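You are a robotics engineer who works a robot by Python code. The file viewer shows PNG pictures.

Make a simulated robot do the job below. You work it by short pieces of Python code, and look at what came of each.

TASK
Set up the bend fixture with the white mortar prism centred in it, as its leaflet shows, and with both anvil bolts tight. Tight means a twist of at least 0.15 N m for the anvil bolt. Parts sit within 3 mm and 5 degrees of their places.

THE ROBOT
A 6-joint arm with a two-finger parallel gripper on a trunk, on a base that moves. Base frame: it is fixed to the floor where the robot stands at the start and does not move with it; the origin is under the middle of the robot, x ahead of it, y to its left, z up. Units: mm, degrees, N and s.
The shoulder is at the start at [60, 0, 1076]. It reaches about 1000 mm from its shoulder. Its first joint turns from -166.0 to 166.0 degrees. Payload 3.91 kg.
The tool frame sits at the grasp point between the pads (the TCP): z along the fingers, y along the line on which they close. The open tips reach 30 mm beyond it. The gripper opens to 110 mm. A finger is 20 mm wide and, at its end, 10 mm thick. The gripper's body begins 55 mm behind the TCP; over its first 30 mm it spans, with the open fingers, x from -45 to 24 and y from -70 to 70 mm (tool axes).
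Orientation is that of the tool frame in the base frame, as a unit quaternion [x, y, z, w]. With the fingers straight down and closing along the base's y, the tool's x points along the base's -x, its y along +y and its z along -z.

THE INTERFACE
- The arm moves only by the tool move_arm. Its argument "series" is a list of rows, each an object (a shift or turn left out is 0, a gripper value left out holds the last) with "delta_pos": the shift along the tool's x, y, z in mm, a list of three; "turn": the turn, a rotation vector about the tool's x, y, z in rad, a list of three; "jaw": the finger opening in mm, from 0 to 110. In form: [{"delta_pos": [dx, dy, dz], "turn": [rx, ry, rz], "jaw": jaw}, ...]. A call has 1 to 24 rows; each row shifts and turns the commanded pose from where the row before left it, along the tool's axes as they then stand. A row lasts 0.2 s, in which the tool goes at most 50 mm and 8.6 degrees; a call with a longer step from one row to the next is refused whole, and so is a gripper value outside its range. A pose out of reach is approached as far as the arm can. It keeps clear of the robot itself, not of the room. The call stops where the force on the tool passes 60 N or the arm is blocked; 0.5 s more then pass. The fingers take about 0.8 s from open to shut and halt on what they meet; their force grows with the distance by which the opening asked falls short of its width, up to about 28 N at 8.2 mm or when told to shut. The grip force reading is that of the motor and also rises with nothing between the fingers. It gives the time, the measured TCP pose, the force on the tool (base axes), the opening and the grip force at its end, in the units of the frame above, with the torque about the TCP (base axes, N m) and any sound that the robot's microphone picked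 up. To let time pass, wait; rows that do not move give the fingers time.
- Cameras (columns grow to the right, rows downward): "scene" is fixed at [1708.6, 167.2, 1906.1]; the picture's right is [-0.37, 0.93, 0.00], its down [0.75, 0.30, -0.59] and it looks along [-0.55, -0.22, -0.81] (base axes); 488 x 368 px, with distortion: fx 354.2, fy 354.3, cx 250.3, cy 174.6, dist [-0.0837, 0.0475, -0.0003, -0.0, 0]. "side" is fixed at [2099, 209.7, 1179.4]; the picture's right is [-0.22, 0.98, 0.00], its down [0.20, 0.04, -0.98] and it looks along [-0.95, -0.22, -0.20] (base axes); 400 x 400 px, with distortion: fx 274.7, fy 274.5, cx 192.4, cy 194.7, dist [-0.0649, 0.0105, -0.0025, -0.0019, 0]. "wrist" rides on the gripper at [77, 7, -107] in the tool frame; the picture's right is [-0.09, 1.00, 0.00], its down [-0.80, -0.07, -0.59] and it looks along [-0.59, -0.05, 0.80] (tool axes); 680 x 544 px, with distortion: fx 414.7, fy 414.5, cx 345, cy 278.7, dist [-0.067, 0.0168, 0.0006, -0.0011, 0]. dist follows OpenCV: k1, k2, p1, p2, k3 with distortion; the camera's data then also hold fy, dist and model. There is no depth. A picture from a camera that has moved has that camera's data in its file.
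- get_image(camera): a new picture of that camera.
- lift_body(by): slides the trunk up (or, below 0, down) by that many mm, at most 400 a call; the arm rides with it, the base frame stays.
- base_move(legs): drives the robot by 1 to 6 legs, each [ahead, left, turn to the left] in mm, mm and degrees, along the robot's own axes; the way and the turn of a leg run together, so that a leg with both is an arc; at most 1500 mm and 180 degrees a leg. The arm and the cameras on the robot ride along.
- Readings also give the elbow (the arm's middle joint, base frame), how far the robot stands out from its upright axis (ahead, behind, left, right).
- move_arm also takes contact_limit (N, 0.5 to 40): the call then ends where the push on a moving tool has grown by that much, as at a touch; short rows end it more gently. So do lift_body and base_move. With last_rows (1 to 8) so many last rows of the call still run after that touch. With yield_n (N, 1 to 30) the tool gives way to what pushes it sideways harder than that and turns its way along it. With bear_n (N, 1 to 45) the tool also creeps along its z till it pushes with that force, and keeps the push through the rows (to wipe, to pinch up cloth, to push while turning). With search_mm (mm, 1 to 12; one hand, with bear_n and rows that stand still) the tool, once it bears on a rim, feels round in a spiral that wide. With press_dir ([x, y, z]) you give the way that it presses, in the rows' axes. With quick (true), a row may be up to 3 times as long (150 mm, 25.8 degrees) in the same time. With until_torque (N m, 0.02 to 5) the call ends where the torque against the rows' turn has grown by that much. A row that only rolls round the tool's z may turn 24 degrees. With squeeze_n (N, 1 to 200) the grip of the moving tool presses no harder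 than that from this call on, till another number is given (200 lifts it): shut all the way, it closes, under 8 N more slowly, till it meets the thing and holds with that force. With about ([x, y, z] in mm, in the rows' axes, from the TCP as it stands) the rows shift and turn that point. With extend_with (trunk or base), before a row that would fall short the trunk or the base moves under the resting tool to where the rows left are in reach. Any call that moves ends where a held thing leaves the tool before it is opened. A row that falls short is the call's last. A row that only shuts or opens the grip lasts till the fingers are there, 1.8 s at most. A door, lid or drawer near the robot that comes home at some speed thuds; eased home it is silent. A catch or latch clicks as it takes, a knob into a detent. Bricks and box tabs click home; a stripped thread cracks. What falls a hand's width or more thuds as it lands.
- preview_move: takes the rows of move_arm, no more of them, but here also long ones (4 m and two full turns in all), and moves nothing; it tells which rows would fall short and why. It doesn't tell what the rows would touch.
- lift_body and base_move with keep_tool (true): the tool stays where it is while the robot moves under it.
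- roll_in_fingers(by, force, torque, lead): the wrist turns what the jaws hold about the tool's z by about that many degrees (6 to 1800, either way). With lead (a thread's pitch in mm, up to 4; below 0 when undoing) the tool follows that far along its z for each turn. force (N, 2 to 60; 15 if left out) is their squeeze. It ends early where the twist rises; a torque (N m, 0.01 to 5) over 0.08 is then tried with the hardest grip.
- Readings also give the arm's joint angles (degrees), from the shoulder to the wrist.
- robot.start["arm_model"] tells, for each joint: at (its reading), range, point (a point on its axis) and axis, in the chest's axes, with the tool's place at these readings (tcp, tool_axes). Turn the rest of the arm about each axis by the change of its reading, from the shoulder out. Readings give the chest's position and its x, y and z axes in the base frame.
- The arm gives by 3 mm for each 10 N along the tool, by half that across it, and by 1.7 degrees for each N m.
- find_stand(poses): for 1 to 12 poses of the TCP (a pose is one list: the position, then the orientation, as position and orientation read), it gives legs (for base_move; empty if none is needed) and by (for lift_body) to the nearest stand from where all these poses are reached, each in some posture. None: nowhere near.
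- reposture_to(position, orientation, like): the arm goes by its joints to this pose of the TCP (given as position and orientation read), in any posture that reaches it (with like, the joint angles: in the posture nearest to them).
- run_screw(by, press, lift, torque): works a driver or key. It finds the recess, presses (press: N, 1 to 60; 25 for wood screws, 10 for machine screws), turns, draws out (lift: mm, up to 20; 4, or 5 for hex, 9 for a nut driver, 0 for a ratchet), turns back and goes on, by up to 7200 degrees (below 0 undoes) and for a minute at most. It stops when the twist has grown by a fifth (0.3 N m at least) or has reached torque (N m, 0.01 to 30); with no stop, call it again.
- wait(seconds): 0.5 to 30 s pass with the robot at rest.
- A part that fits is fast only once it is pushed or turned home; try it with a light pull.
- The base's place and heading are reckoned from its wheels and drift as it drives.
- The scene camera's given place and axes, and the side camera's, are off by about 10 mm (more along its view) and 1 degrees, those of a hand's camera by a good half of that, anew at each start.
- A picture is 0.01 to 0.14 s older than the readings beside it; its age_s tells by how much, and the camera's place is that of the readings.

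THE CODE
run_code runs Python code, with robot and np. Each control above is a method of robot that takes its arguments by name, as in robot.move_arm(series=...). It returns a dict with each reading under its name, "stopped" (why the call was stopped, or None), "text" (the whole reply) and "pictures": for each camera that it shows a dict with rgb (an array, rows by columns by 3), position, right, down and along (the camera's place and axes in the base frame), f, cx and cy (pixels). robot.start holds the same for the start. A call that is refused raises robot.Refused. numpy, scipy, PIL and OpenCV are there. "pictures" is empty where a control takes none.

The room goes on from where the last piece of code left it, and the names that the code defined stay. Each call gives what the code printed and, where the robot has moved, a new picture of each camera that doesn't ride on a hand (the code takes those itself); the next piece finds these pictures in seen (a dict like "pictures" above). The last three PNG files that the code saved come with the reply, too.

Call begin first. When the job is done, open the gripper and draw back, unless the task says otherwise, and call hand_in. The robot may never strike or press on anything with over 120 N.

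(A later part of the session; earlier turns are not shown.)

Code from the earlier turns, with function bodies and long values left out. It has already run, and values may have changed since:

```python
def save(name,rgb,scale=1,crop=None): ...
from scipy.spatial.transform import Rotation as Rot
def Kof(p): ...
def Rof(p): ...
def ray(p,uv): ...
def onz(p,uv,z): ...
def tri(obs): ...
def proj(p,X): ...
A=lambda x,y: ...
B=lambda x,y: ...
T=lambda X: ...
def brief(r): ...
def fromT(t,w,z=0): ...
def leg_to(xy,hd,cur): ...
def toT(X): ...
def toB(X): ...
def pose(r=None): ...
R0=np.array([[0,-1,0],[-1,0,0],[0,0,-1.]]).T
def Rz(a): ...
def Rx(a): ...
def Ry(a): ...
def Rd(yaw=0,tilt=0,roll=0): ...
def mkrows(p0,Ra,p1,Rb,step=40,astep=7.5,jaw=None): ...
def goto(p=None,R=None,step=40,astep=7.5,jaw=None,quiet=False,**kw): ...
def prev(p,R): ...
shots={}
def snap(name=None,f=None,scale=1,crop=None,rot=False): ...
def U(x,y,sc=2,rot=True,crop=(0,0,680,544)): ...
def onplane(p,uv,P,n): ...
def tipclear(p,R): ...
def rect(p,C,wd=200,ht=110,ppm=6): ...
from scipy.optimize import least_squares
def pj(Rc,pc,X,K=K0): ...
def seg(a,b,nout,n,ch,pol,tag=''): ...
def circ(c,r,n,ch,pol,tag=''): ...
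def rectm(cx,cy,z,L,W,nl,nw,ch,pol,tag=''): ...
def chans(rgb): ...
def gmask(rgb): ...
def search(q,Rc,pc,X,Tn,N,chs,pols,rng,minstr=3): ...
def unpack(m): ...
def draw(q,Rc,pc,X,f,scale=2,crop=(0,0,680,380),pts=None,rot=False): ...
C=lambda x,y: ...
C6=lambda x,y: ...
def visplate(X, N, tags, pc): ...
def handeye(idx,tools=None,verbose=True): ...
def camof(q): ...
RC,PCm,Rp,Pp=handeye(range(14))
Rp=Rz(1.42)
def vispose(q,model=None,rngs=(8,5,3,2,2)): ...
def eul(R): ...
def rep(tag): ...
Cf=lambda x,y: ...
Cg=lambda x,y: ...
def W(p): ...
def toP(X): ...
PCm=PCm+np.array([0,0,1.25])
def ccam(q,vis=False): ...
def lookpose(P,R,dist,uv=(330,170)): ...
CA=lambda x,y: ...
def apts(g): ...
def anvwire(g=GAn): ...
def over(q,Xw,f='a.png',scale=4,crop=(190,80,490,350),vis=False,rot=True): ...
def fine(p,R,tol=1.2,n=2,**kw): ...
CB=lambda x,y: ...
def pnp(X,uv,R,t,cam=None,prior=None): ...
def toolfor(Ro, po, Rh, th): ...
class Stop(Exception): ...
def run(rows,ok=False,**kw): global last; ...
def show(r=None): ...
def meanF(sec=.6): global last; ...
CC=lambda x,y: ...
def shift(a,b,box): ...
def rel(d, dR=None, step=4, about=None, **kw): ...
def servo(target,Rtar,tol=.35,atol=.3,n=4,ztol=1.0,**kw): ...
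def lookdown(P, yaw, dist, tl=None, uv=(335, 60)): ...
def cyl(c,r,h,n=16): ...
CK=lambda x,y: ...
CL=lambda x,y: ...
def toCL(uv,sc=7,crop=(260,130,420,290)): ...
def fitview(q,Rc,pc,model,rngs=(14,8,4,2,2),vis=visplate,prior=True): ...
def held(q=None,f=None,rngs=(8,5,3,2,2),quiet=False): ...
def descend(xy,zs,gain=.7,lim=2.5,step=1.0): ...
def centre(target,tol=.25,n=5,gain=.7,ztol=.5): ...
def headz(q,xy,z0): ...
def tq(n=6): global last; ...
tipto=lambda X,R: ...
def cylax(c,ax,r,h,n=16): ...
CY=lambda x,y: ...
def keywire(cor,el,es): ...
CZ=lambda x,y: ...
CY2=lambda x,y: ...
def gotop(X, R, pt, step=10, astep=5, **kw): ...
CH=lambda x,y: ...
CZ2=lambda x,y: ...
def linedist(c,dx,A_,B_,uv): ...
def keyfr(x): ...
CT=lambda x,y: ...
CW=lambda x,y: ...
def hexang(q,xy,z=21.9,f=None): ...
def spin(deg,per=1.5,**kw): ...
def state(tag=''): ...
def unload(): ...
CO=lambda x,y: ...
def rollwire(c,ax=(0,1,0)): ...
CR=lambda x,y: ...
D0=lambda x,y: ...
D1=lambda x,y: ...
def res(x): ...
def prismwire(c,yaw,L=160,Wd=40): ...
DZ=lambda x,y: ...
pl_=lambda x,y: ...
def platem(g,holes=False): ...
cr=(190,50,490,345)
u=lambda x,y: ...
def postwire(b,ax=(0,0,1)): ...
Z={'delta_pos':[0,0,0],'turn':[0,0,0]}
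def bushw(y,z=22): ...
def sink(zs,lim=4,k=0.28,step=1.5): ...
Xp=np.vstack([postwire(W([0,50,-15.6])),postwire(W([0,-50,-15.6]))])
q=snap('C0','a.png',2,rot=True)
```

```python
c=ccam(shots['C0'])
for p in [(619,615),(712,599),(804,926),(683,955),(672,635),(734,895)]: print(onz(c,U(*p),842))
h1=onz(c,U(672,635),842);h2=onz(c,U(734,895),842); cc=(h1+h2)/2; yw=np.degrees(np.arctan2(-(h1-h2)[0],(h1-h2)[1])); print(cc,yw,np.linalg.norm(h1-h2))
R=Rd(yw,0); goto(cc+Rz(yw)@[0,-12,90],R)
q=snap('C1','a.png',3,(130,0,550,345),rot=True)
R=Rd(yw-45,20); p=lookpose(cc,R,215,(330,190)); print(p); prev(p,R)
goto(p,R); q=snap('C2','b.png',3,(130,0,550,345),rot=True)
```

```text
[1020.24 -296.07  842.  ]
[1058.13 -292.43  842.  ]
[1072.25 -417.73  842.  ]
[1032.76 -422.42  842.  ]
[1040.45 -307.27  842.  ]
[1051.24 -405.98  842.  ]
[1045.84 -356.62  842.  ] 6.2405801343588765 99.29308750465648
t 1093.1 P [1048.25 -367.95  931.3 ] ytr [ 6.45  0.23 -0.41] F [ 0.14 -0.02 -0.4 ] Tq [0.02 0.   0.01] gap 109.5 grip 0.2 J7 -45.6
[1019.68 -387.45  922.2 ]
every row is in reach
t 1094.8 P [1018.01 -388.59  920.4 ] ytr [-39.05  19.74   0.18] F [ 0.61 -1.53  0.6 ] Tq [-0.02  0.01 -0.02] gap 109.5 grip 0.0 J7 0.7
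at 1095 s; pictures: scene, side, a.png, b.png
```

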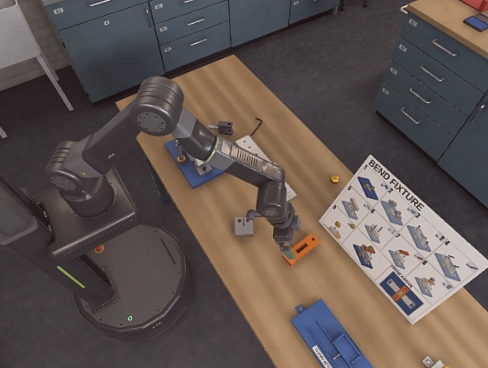

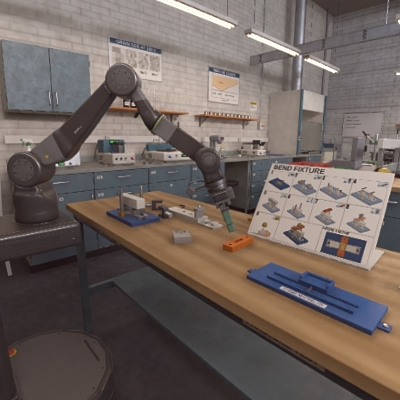

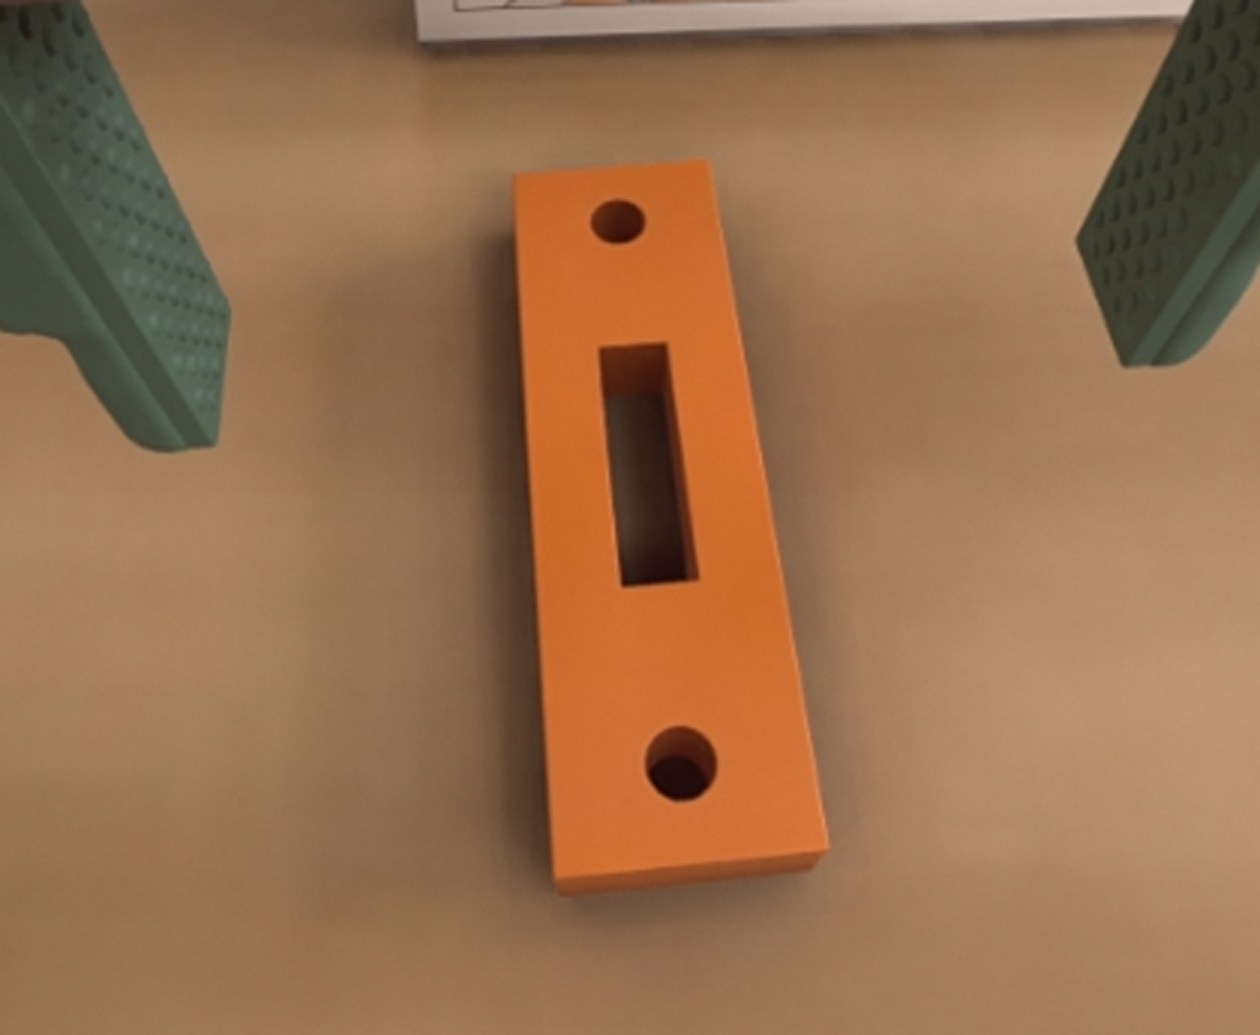

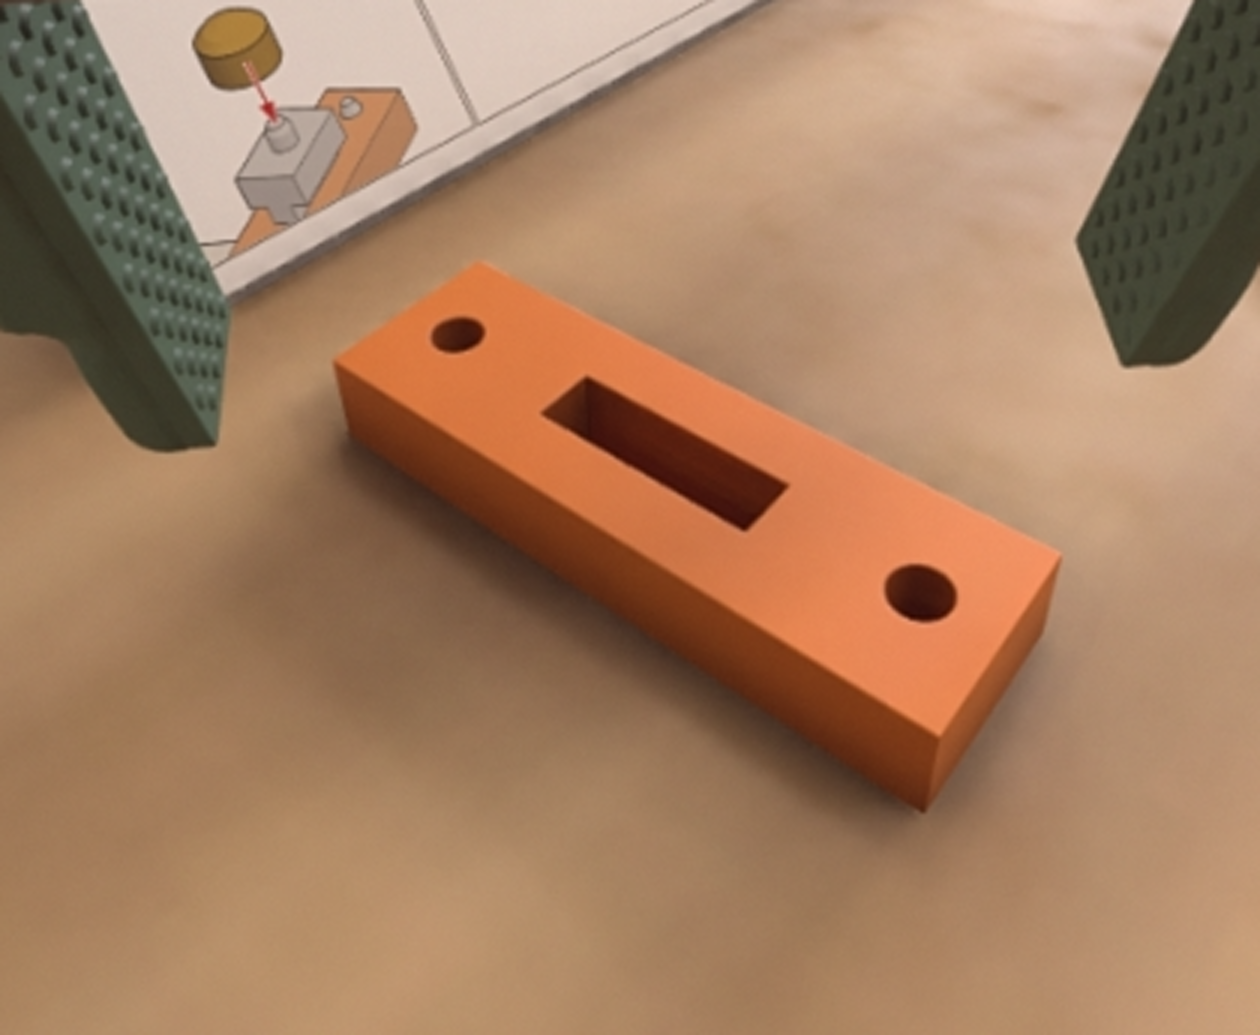

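```python
c3=(130,0,550,345); u=lambda x,y:U(x,y,3,True,c3)
A=[(514,175),(709,159),(829,848),(555,879),(599,347),(667,342),(699,580),(622,587),(618,221),(681,763)]
B=[(334,362),(481,260),(1061,555),(939,735),(541,412),(587,376),(789,485),(745,530),(458,334),(921,592)]
ca,cb=ccam(shots['C1']),ccam(shots['C2'])
Pts=[]
for a,b in zip(A,B):
    x,e=tri([(ca,u(*a)),(cb,u(*b))]); Pts.append(x); print(x,np.round(e,2))
Pts=np.array(Pts); cc=Pts.mean(0); d=Pts[[0,1,8]].mean(0)-Pts[[2,3,9]].mean(0); yw=np.degrees(np.arctan2(-d[0],d[1])); print(cc,yw)
print((Pts-cc)@Rz(yw))
```

```text
[1019.81 -293.7   838.21] [0.28 0.28]
[1059.25 -289.77  839.16] [0.39 0.39]
[1073.72 -416.31  837.72] [0.27 0.27]
[1034.02 -421.    838.59] [0.01 0.01]
[1038.08 -333.54  838.86] [0.24 0.24]
[1050.51 -332.17  838.58] [0.31 0.31]
[1055.48 -376.51  838.41] [0.19 0.19]
[1042.95 -377.92  838.72] [0.1 0.1]
[1041.05 -305.37  839.02] [0.3 0.3]
[1052.27 -404.97  838.54] [0.26 0.26]
[1046.71 -355.13  838.58] 6.440638102786415
[[-19.84  64.06  -0.37]
 [ 19.79  63.54   0.58]
 [ 19.97 -63.83  -0.86]
 [-20.   -64.03   0.01]
 [ -6.16  22.42   0.28]
 [  6.35  22.38  -0.  ]
 [  6.31 -22.23  -0.17]
 [ -6.3  -22.23   0.14]
 [ -0.04  50.07   0.44]
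 [ -0.07 -50.15  -0.04]]
at 1095 s; pictures: none, as the robot has not moved
```

```python
def vdrop(c,top,uv):
    o,d=ray(c,uv); zs=np.linspace(0,40,401); P=top-np.outer(zs,[0,0,1]); e=np.linalg.norm(np.cross(P-o,d),axis=1); return zs[e.argmin()],e.min()
print(vdrop(cb,Pts[3],u(924,812)),vdrop(cb,Pts[0],u(350,438)),vdrop(cb,Pts[2],u(1043,634)))
for a,b in [((645,763),(718,763)),((591,221),(645,221))]: print(np.linalg.norm(onz(ca,u(*a),838.6)-onz(ca,u(*b),838.6)))
def rectw(a,b,z,s=4):
    P=[]
    for x in np.linspace(-a,a,int(2*a/s)+1): P+=[[x,-b,z],[x,b,z]]
    for y in np.linspace(-b,b,int(2*b/s)+1): P+=[[-a,y,z],[a,y,z]]
    return np.array(P)
# crosshead frame: origin centre of the top face
XH=np.vstack([rectw(20,64,0),rectw(6.3,22.3,0,3),cyl((0,50,0),5.4,[0],16),cyl((0,-50,0),5.4,[0],16),[[x,y,-z] for x in(-20,20) for y in(-64,64) for z in (6,12,18)]])
R=Rd(yw,0); goto(cc+[0,0,90],R,jaw=62)
goto(cc+[0,0,45],R,step=8,contact_limit=4)
q=snap('C3'); over(q,XH@Rz(yw).T+cc,'a.png',3,c3)
```

```text
(np.float64(19.6), np.float64(0.014766063768931833)) (np.float64(20.5), np.float64(0.09364698336756527)) (np.float64(19.700000000000003), np.float64(0.5300099657543432))
10.946947025872856
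10.590764819518702
t 1096.7 P [1046.32 -354.53  927.9 ] ytr [ 6.81 -0.19 -0.17] F [-0.08 -0.06  0.6 ] Tq [ 0.    0.   -0.02] gap 62.3 grip 0.0 J7 -45.2
t 1099.0 P [1045.72 -354.72  884.8 ] ytr [ 6.09  0.09 -0.33] F [ 0.44 -1.29 -0.4 ] Tq [-0.01  0.01  0.  ] gap 62.3 grip 0.1 J7 -44.6
at 1099 s; pictures: scene, side, a.png
```

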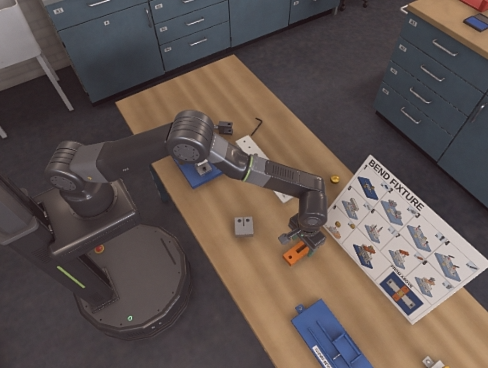

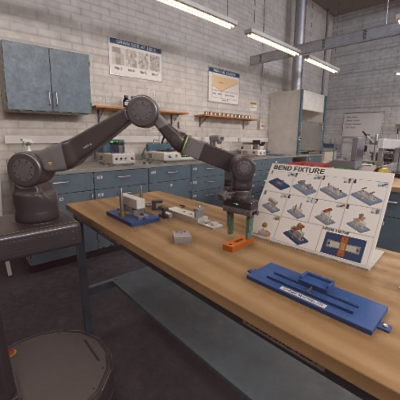

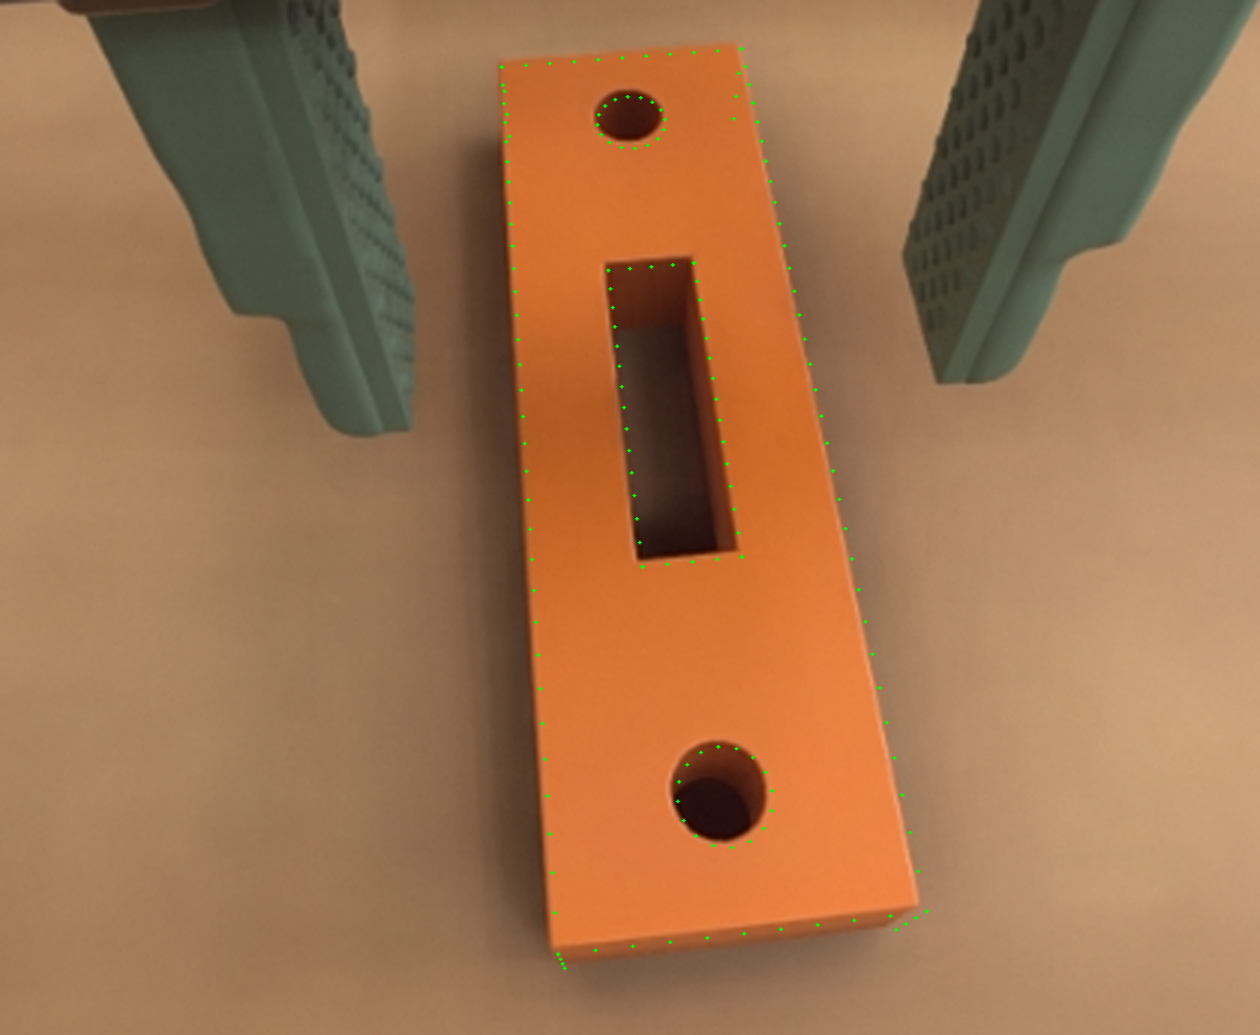

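```python
from scipy.ndimage import map_coordinates, gaussian_filter
def edgepts_rect(a,b,z,s,inner=False,m=1.5):
    P=[];N=[]
    for x in np.arange(-a+m,a-m+.01,s):
        for sg in(-1,1): P.append([x,sg*b,z]);N.append([0,sg,0])
    for y in np.arange(-b+m,b-m+.01,s):
        for sg in(-1,1): P.append([sg*a,y,z]);N.append([sg,0,0])
    return np.array(P,float),np.array(N,float)
def edgepts_circ(c,r,n=20):
    a=np.arange(n)*2*np.pi/n; N=np.c_[np.cos(a),np.sin(a),0*a]; return np.array(c)+r*N,N
def fitobj(q,P,N,R,t,chan,pol,rngs=(6,4,2,2),prior=None,mask=None,minstr=4):
    # object pose (R,t) in the tool frame from edges; pol: sign of the change of chan along +N (0: any)
    img=gaussian_filter(chan(q['rgb'].astype(float)),.6); R0_,t0=R.copy(),t.copy()
    for rng in rngs:
        a=pj(RC,PCm,P@R.T+t); Tn=np.cross(N,[0,0,1.]); Tn[np.linalg.norm(Tn,axis=1)<.1]=[0,1,0]
        tg=pj(RC,PCm,(P+.2*Tn)@R.T+t)-a; tg/=np.linalg.norm(tg,axis=1)[:,None]; n=np.c_[-tg[:,1],tg[:,0]]
        n*=np.sign(((pj(RC,PCm,(P+.2*N)@R.T+t)-a)*n).sum(1))[:,None]
        s=np.arange(-rng-1,rng+1.01,.1); S=a[:,None]+s[None,:,None]*n[:,None]
        v=map_coordinates(img,[S[...,1],S[...,0]],order=3,mode='nearest'); g=np.gradient(v,.1,axis=1)
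        g=np.where(pol[:,None]==0,np.abs(g),g*pol[:,None])[:,10:-10]; s=s[10:-10]; k=g.argmax(1); obs=a+s[k][:,None]*n
        ok=(g.max(1)>minstr)&(k>0)&(k<len(s)-1)&(a[:,1]<338)&(a[:,1]>3)&(a[:,0]>3)&(a[:,0]<676)
        if mask is not None: ok&=mask(P,a)
        fs=max(.3,rng/6)
        def res(x):
            Rn=Rot.from_rotvec(x[:3]).as_matrix()@R
            e=((pj(RC,PCm,P[ok]@Rn.T+t+x[3:])-obs[ok])*n[ok]).sum(1); e=np.sign(e)*fs*np.sqrt(np.log1p((e/fs)**2))
            if prior is None: return e
            return np.r_[e,np.r_[np.degrees(Rot.from_matrix(Rn@R0_.T).as_rotvec()),t+x[3:]-t0]/prior*.3]
        sol=least_squares(res,np.zeros(6),x_scale=[.01]*3+[1]*3); R=Rot.from_rotvec(sol.x[:3]).as_matrix()@R; t=t+sol.x[3:]
    print('  fit n',ok.sum(),'res %.2f'%np.median(np.abs(sol.fun[:ok.sum()])),'t',t,'rot',np.degrees(Rot.from_matrix(R@Rz(0).T@(R0).as_type if False else R@R0).as_rotvec()))
    return R,t,obs[ok]
parts=[edgepts_rect(20,64,0,3),edgepts_rect(6.3,22.3,0,2),edgepts_circ((0,50,0),5.45),edgepts_circ((0,-50,0),5.45)]
XP=np.vstack([p[0] for p in parts]);XN=np.vstack([p[1] for p in parts]);Xpol=np.r_[-np.ones(len(parts[0][0])),np.ones(sum(len(p[0]) for p in parts[1:]))]
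orange=lambda a:a[...,0]-a[...,2]
tp,tR=q['tool']; Rx0=tR.T@Rz(yw); tx0=tR.T@(cc-tp); print(tx0)
Rxh,txh,ob=fitobj(q,XP,XN,Rx0,tx0,orange,Xpol)
draw(q,RC,PCm,XP@Rxh.T+txh,'a.png',3,c3,pts=ob,rot=True); print(tp+tR@txh, eul(tR@Rxh@R0))
```

```text
[ 0.58 -0.68 46.22]
  fit n 202 res 0.10 t [-0.07 -0.07 44.59] rot [-0.5  -0.02 -0.2 ]
[1046.03 -354.55  840.21] [6.29 0.11 0.16]
at 1099 s; pictures: a.png
```

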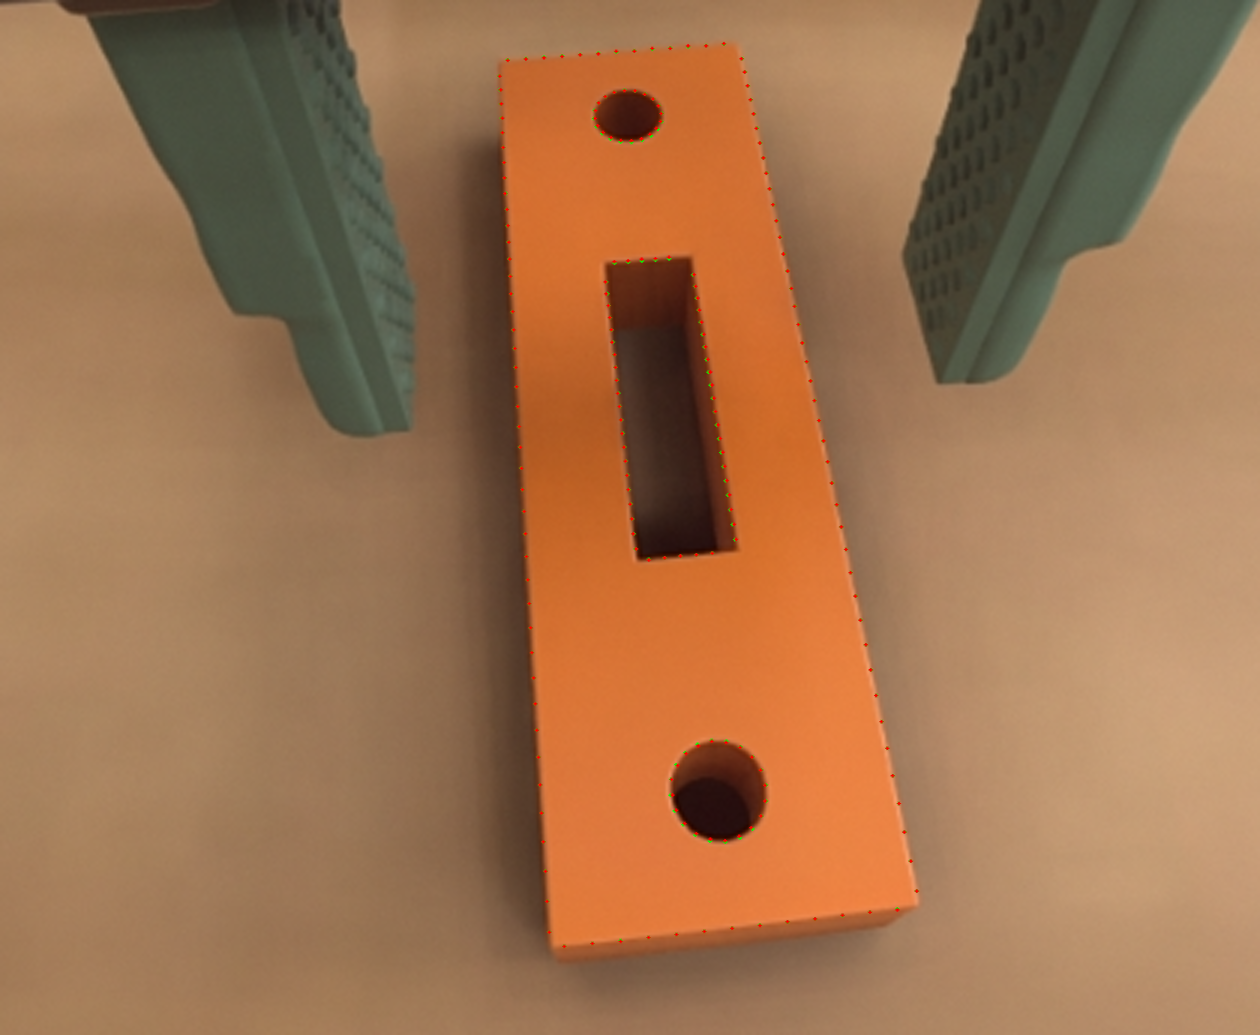

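```python
rel([0,0,-27],step=4,contact_limit=4); show()
q=snap('C4'); Rxh,txh,ob=fitobj(q,XP,XN,Rxh,txh-[0,0,27],orange,Xpol,rngs=(10,6,3,2,2))
tp,tR=pose(); d=tR@(txh-[0,0,12.6]); rel(Rp.T@d,step=1.5,contact_limit=4); show()
q=snap('C5'); Rxh,txh,ob=fitobj(q,XP,XN,Rxh,np.array([0,0,12.6]),orange,Xpol,rngs=(10,6,3,2,2))
draw(q,RC,PCm,XP@Rxh.T+txh,'a.png',3,c3,pts=ob,rot=True); print(meanF())
```

```text
t 1100.8 P [1046.22 -355.59  857.7 ] ytr [ 6.09  0.09 -0.33] F [0.27 0.32 0.3 ] Tq [-0.02  0.02 -0.02] gap 62.3 grip 0.0 J7 -44.6
  fit n 158 res 0.12 t [-0.53 -0.15 17.71] rot [-1.26 -0.19 -0.21]
t 1102.3 P [1047.4  -353.13  851.3 ] ytr [ 6.09  0.09 -0.33] F [ 0.14  1.34 -0.6 ] Tq [-0.02 -0.05 -0.01] gap 62.3 grip 0.0 J7 -44.6
  fit n 154 res 0.18 t [ 0.76  0.49 11.58] rot [-0.99 -0.23 -0.22]
[ 0.17 -0.36 -0.12]
at 1103 s; pictures: scene, side, a.png
```

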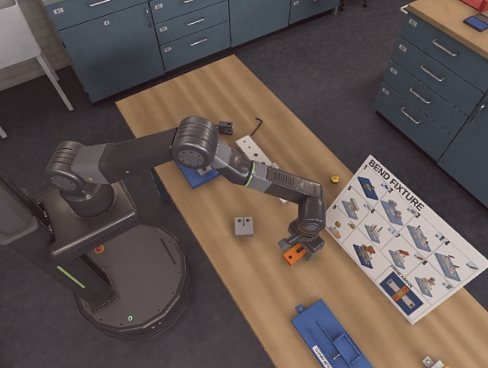

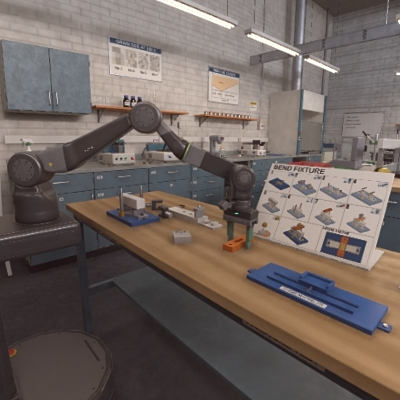

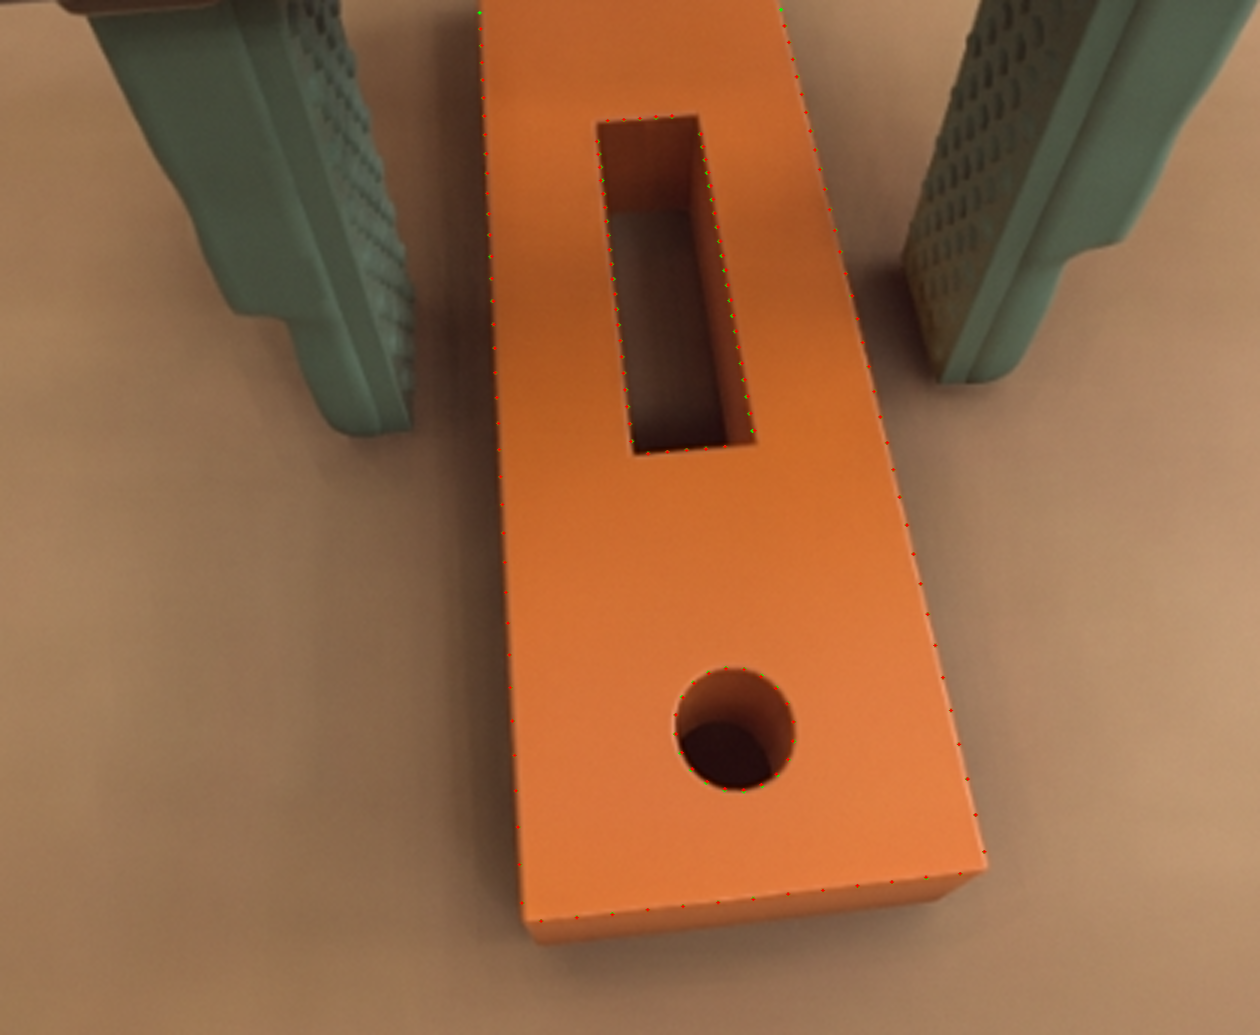

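```python
r=run([dict(Z,jaw=46)])
r=run([dict(Z,jaw=0)],squeeze_n=7); show(); print(meanF())
r=run([dict(Z,jaw=0),Z,Z],squeeze_n=200); show(); print(meanF())
xmask=lambda P,a:~((np.abs(P[:,0])>19)&(P[:,1]>-28))
q=snap('C6'); Rxh,txh,ob=fitobj(q,XP,XN,Rxh,txh,orange,Xpol,mask=xmask,prior=np.array([.5,1,1,3,3,3]))
r=rel([0,0,6],step=1.5,contact_limit=12); show(); print(meanF())
robot.wait(seconds=1.5)
q=snap('C7'); Rxh,txh,ob=fitobj(q,XP,XN,Rxh,txh,orange,Xpol,mask=xmask,prior=np.array([.5,1,1,3,3,3]))
draw(q,RC,PCm,XP@Rxh.T+txh,'a.png',3,c3,pts=ob,rot=True)
```

```text
t 1104.8 P [1047.16 -353.31  851.8 ] ytr [6.23 0.   0.  ] F [-1.74  1.21  1.3 ] Tq [-0.04 -0.07  0.01] gap 40.1 grip 7.0 J7 -44.7
   >> ['mean force: [-0.29, -0.63, 0.29]']
[-1.3   0.47  1.76]
t 1106.3 P [1047.16 -353.31  851.8 ] ytr [6.23 0.   0.  ] F [-2.73 -0.49  0.8 ] Tq [ 0.02 -0.06  0.01] gap 39.8 grip 28.0 J7 -44.7
   >> ['mean force: [-1.22, -1.15, 1.08]']
[-1.95 -0.04  0.64]
  fit n 109 res 0.18 t [ 0.64 -0.16 12.51] rot [-0.39 -0.6   0.07]
t 1108.1 P [1048.58 -354.75  855.3 ] ytr [ 6.23 -0.03  0.11] F [-0.45 -0.57 -6.7 ] Tq [-0.   -0.01  0.02] gap 39.8 grip 27.8 J7 -44.7
[ 0.25 -0.12 -6.44]
  fit n 109 res 0.18 t [ 0.61 -0.18 12.56] rot [-0.18 -0.57  0.1 ]
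at 1110 s; pictures: scene, side, a.png
```

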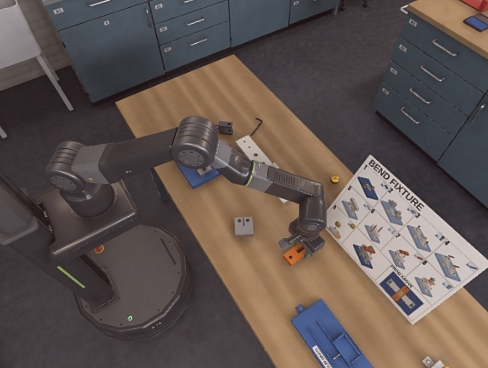

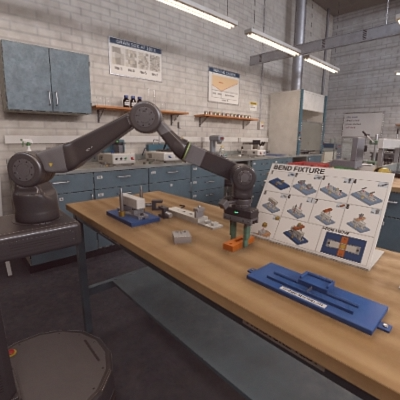

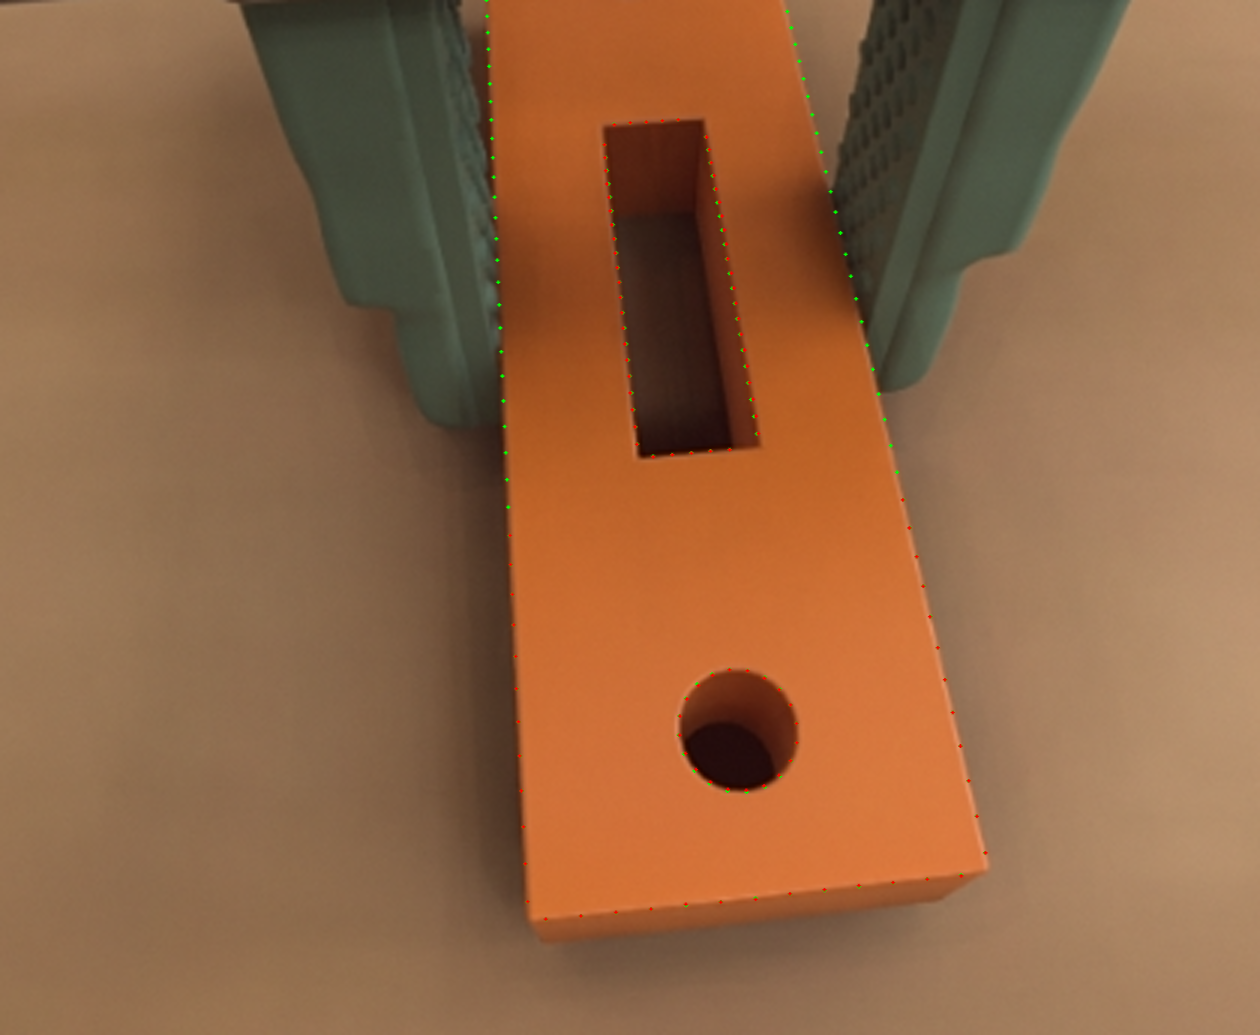

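```python
def xfit(f=None):
    global Rxh,txh
    q=snap(); Rxh,txh,ob=fitobj(q,XP,XN,Rxh,txh,orange,Xpol,mask=xmask,prior=np.array([.3,1,1,3,3,3]))
    if f: draw(q,RC,PCm,XP@Rxh.T+txh,f,3,c3,pts=ob,rot=True)
    return q
rel([0,0,10],step=10); xfit()
rel([0,0,-6],step=6); robot.wait(seconds=3); xfit(); show()
rel([0,0,36],step=5); xfit()
goto([960,-385,897],Rd(1.42,0),step=10,astep=1.5); xfit('a.png')
```

```text
fit n 108 res 0.17 t [ 0.59 -0.17 12.62] rot [-0.06 -0.65  0.06]
  fit n 108 res 0.19 t [ 0.6  -0.17 12.59] rot [ 0.05 -0.67  0.1 ]
t 1112.3 P [1045.93 -355.19  863.7 ] ytr [ 6.23 -0.03  0.11] F [-0.2  0.1 -6.6] Tq [-0.02 -0.01 -0.02] gap 39.8 grip 27.7 J7 -44.6
  fit n 108 res 0.24 t [ 0.56 -0.21 12.75] rot [ 0.13 -0.82  0.06]
t 1120.0 P [ 957.18 -384.35  897.  ] ytr [1.56 0.   0.  ] F [-0.43 -0.43 -7.3 ] Tq [-0.01  0.03 -0.04] gap 39.8 grip 27.3 J7 -35.5
  fit n 109 res 0.19 t [ 0.51 -0.2  12.79] rot [ 0.27 -0.77  0.08]
at 1120 s; pictures: scene, side, a.png
```

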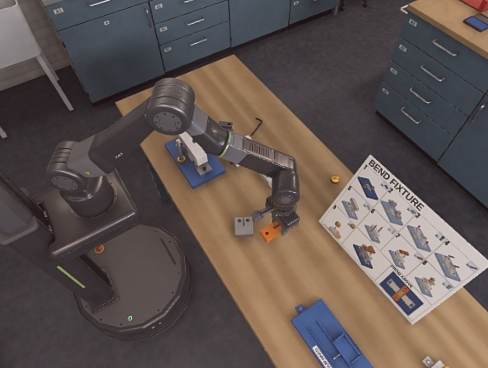

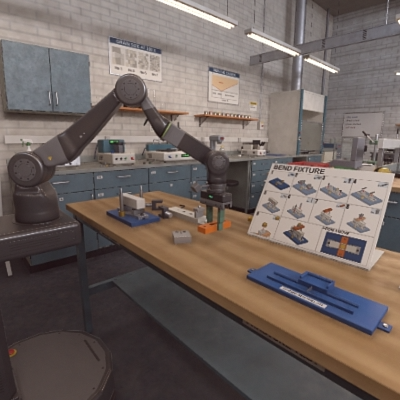

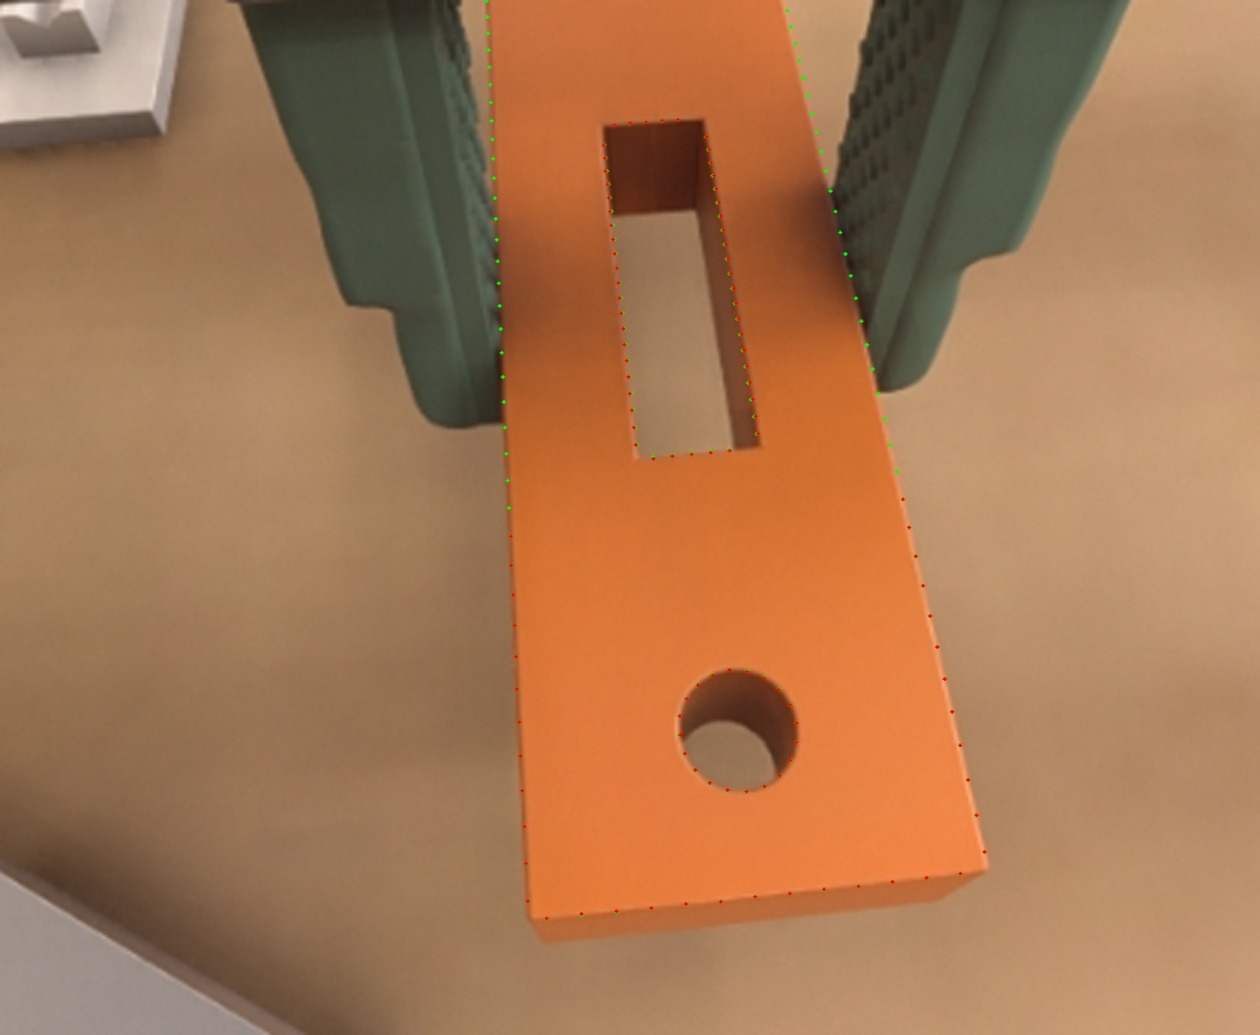

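```python
goto([950,-385,915],Rd(1.42,0),step=6)
goto([770,-400,915],Rd(1.42,0),step=12); xfit()
goto([715,-480,915],Rd(1.42,0),step=12); xfit()
goto([700,-482,1013],Rd(1.42,0),step=8); xfit('a.png')
```

```text
t 1121.3 P [ 951.83 -386.86  915.7 ] ytr [1.56 0.   0.  ] F [ 0.32  0.23 -7.7 ] Tq [-0.02 -0.01 -0.01] gap 39.8 grip 28.0 J7 -35.1
t 1124.9 P [ 770.65 -397.98  916.3 ] ytr [1.08 0.11 0.03] F [ 0.23  0.54 -6.9 ] Tq [-0.02  0.03 -0.01] gap 39.8 grip 27.6 J7 -18.7
  fit n 109 res 0.20 t [ 0.5  -0.22 12.78] rot [ 0.37 -0.79  0.08]
t 1127.2 P [ 713.23 -479.64  913.4 ] ytr [1.59 0.   0.  ] F [ 0.27  0.32 -6.5 ] Tq [ 0.02  0.03 -0.02] gap 39.8 grip 27.8 J7 -15.3
  fit n 109 res 0.20 t [ 0.5  -0.19 12.82] rot [ 0.46 -0.86  0.06]
t 1130.4 P [ 700.45 -483.83 1012.9 ] ytr [ 1.59 -0.14  0.08] F [ 0.54  0.27 -7.  ] Tq [ 0.02  0.   -0.01] gap 39.8 grip 27.4 J7 -13.6
  fit n 109 res 0.20 t [ 0.5  -0.23 12.86] rot [ 0.55 -0.86  0.1 ]
at 1130 s; pictures: scene, side, a.png
```

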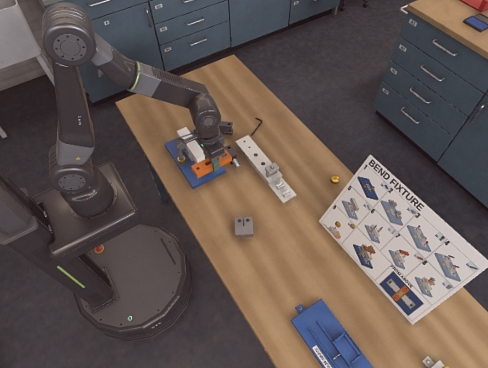

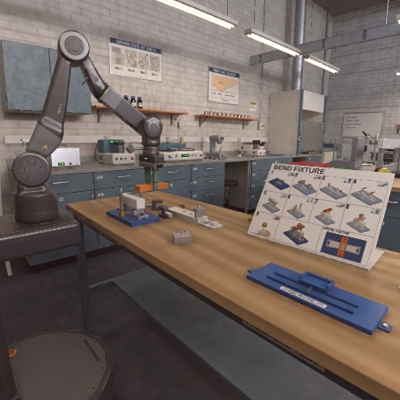

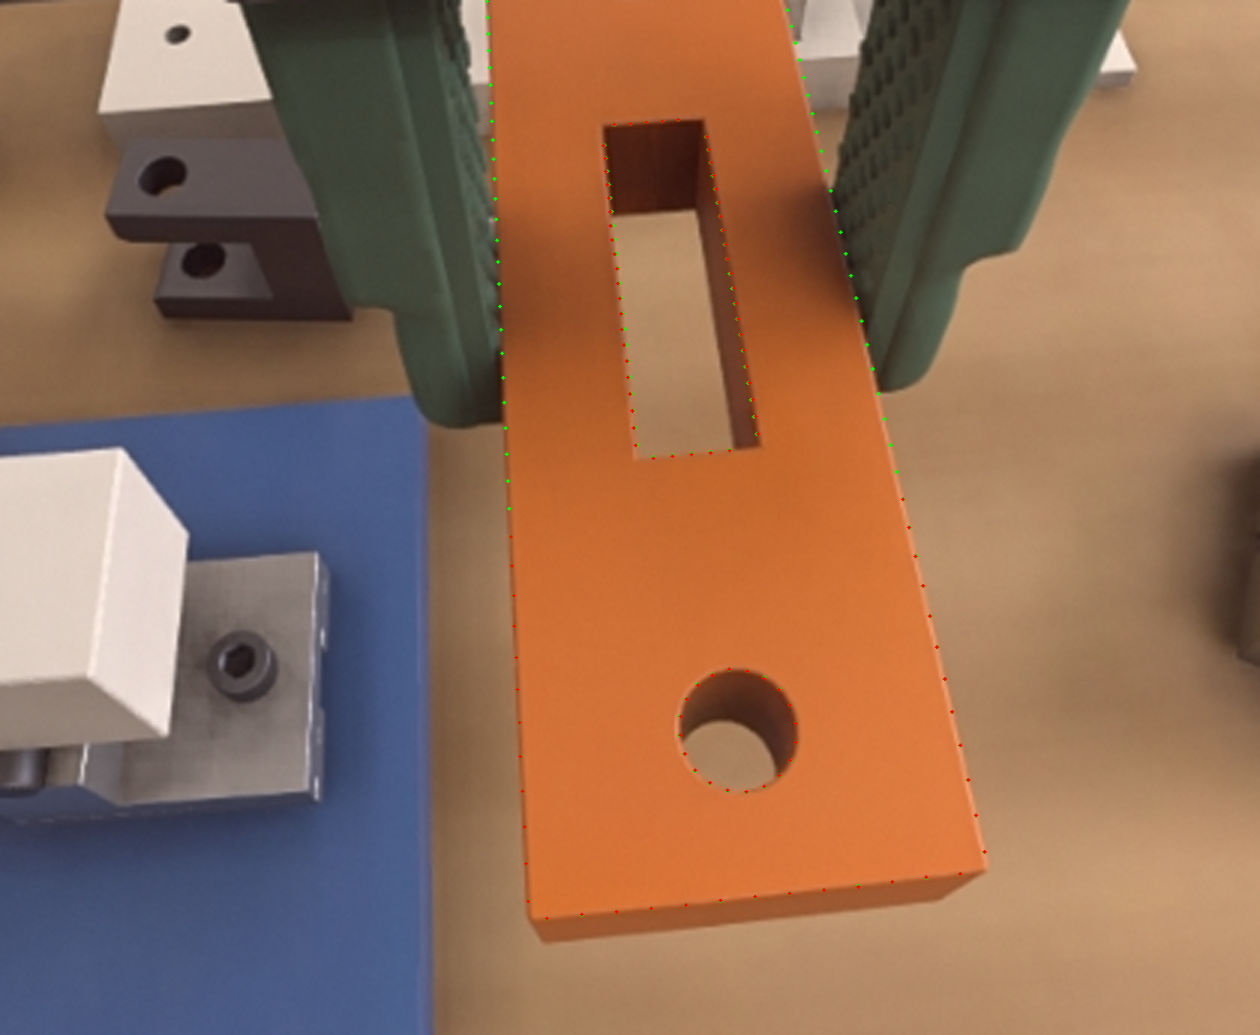

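```python
q=snap(); Rx0=Rot.from_rotvec(np.radians([0,-0.15,0.05])).as_matrix()@R0.T
Rxh,txh,ob=fitobj(q,XP,XN,Rx0,txh,orange,Xpol,mask=xmask,prior=np.array([.02,.03,.3,3,3,3]))
Rh=Rxh.copy(); th=txh+Rxh@[0,0,-20]; print(th)
tp,tR=toolfor(np.eye(3),[0,0,139],Rh,th); print(tp,eul(tR))
goto(tp,tR,step=9)
q,po,Ro=held(f='b.png'); print(np.degrees(Rot.from_matrix(Ro).as_rotvec()))
f=q['fit']; c=ccam(q,True)
draw(q,Rof(c),c['position'],Xp,'a.png',2,(0,0,680,380),pts=f[2][f[4]],rot=True)
```

```text
fit n 109 res 0.22 t [ 0.53 -0.2  13.16] rot [ 0.   -0.16  0.07]
[ 0.48 -0.2  33.16]
[ 528.62 -485.75 1013.02] [ 1.49 -0.16  0.  ]
t 1135.5 P [ 529.31 -483.73 1011.7 ] ytr [1.45 0.   0.  ] F [-0.56  0.09 -6.1 ] Tq [0.02 0.01 0.02] gap 39.8 grip 27.5 J7 11.3
  held at [  0.7    1.26 138.34] tool [ 0.15 -0.04  0.03] n 68 res 0.06 F [-0.56  0.09 -6.1 ]
[0.12 0.03 0.08]
at 1136 s; pictures: scene, side, b.png, a.png
```

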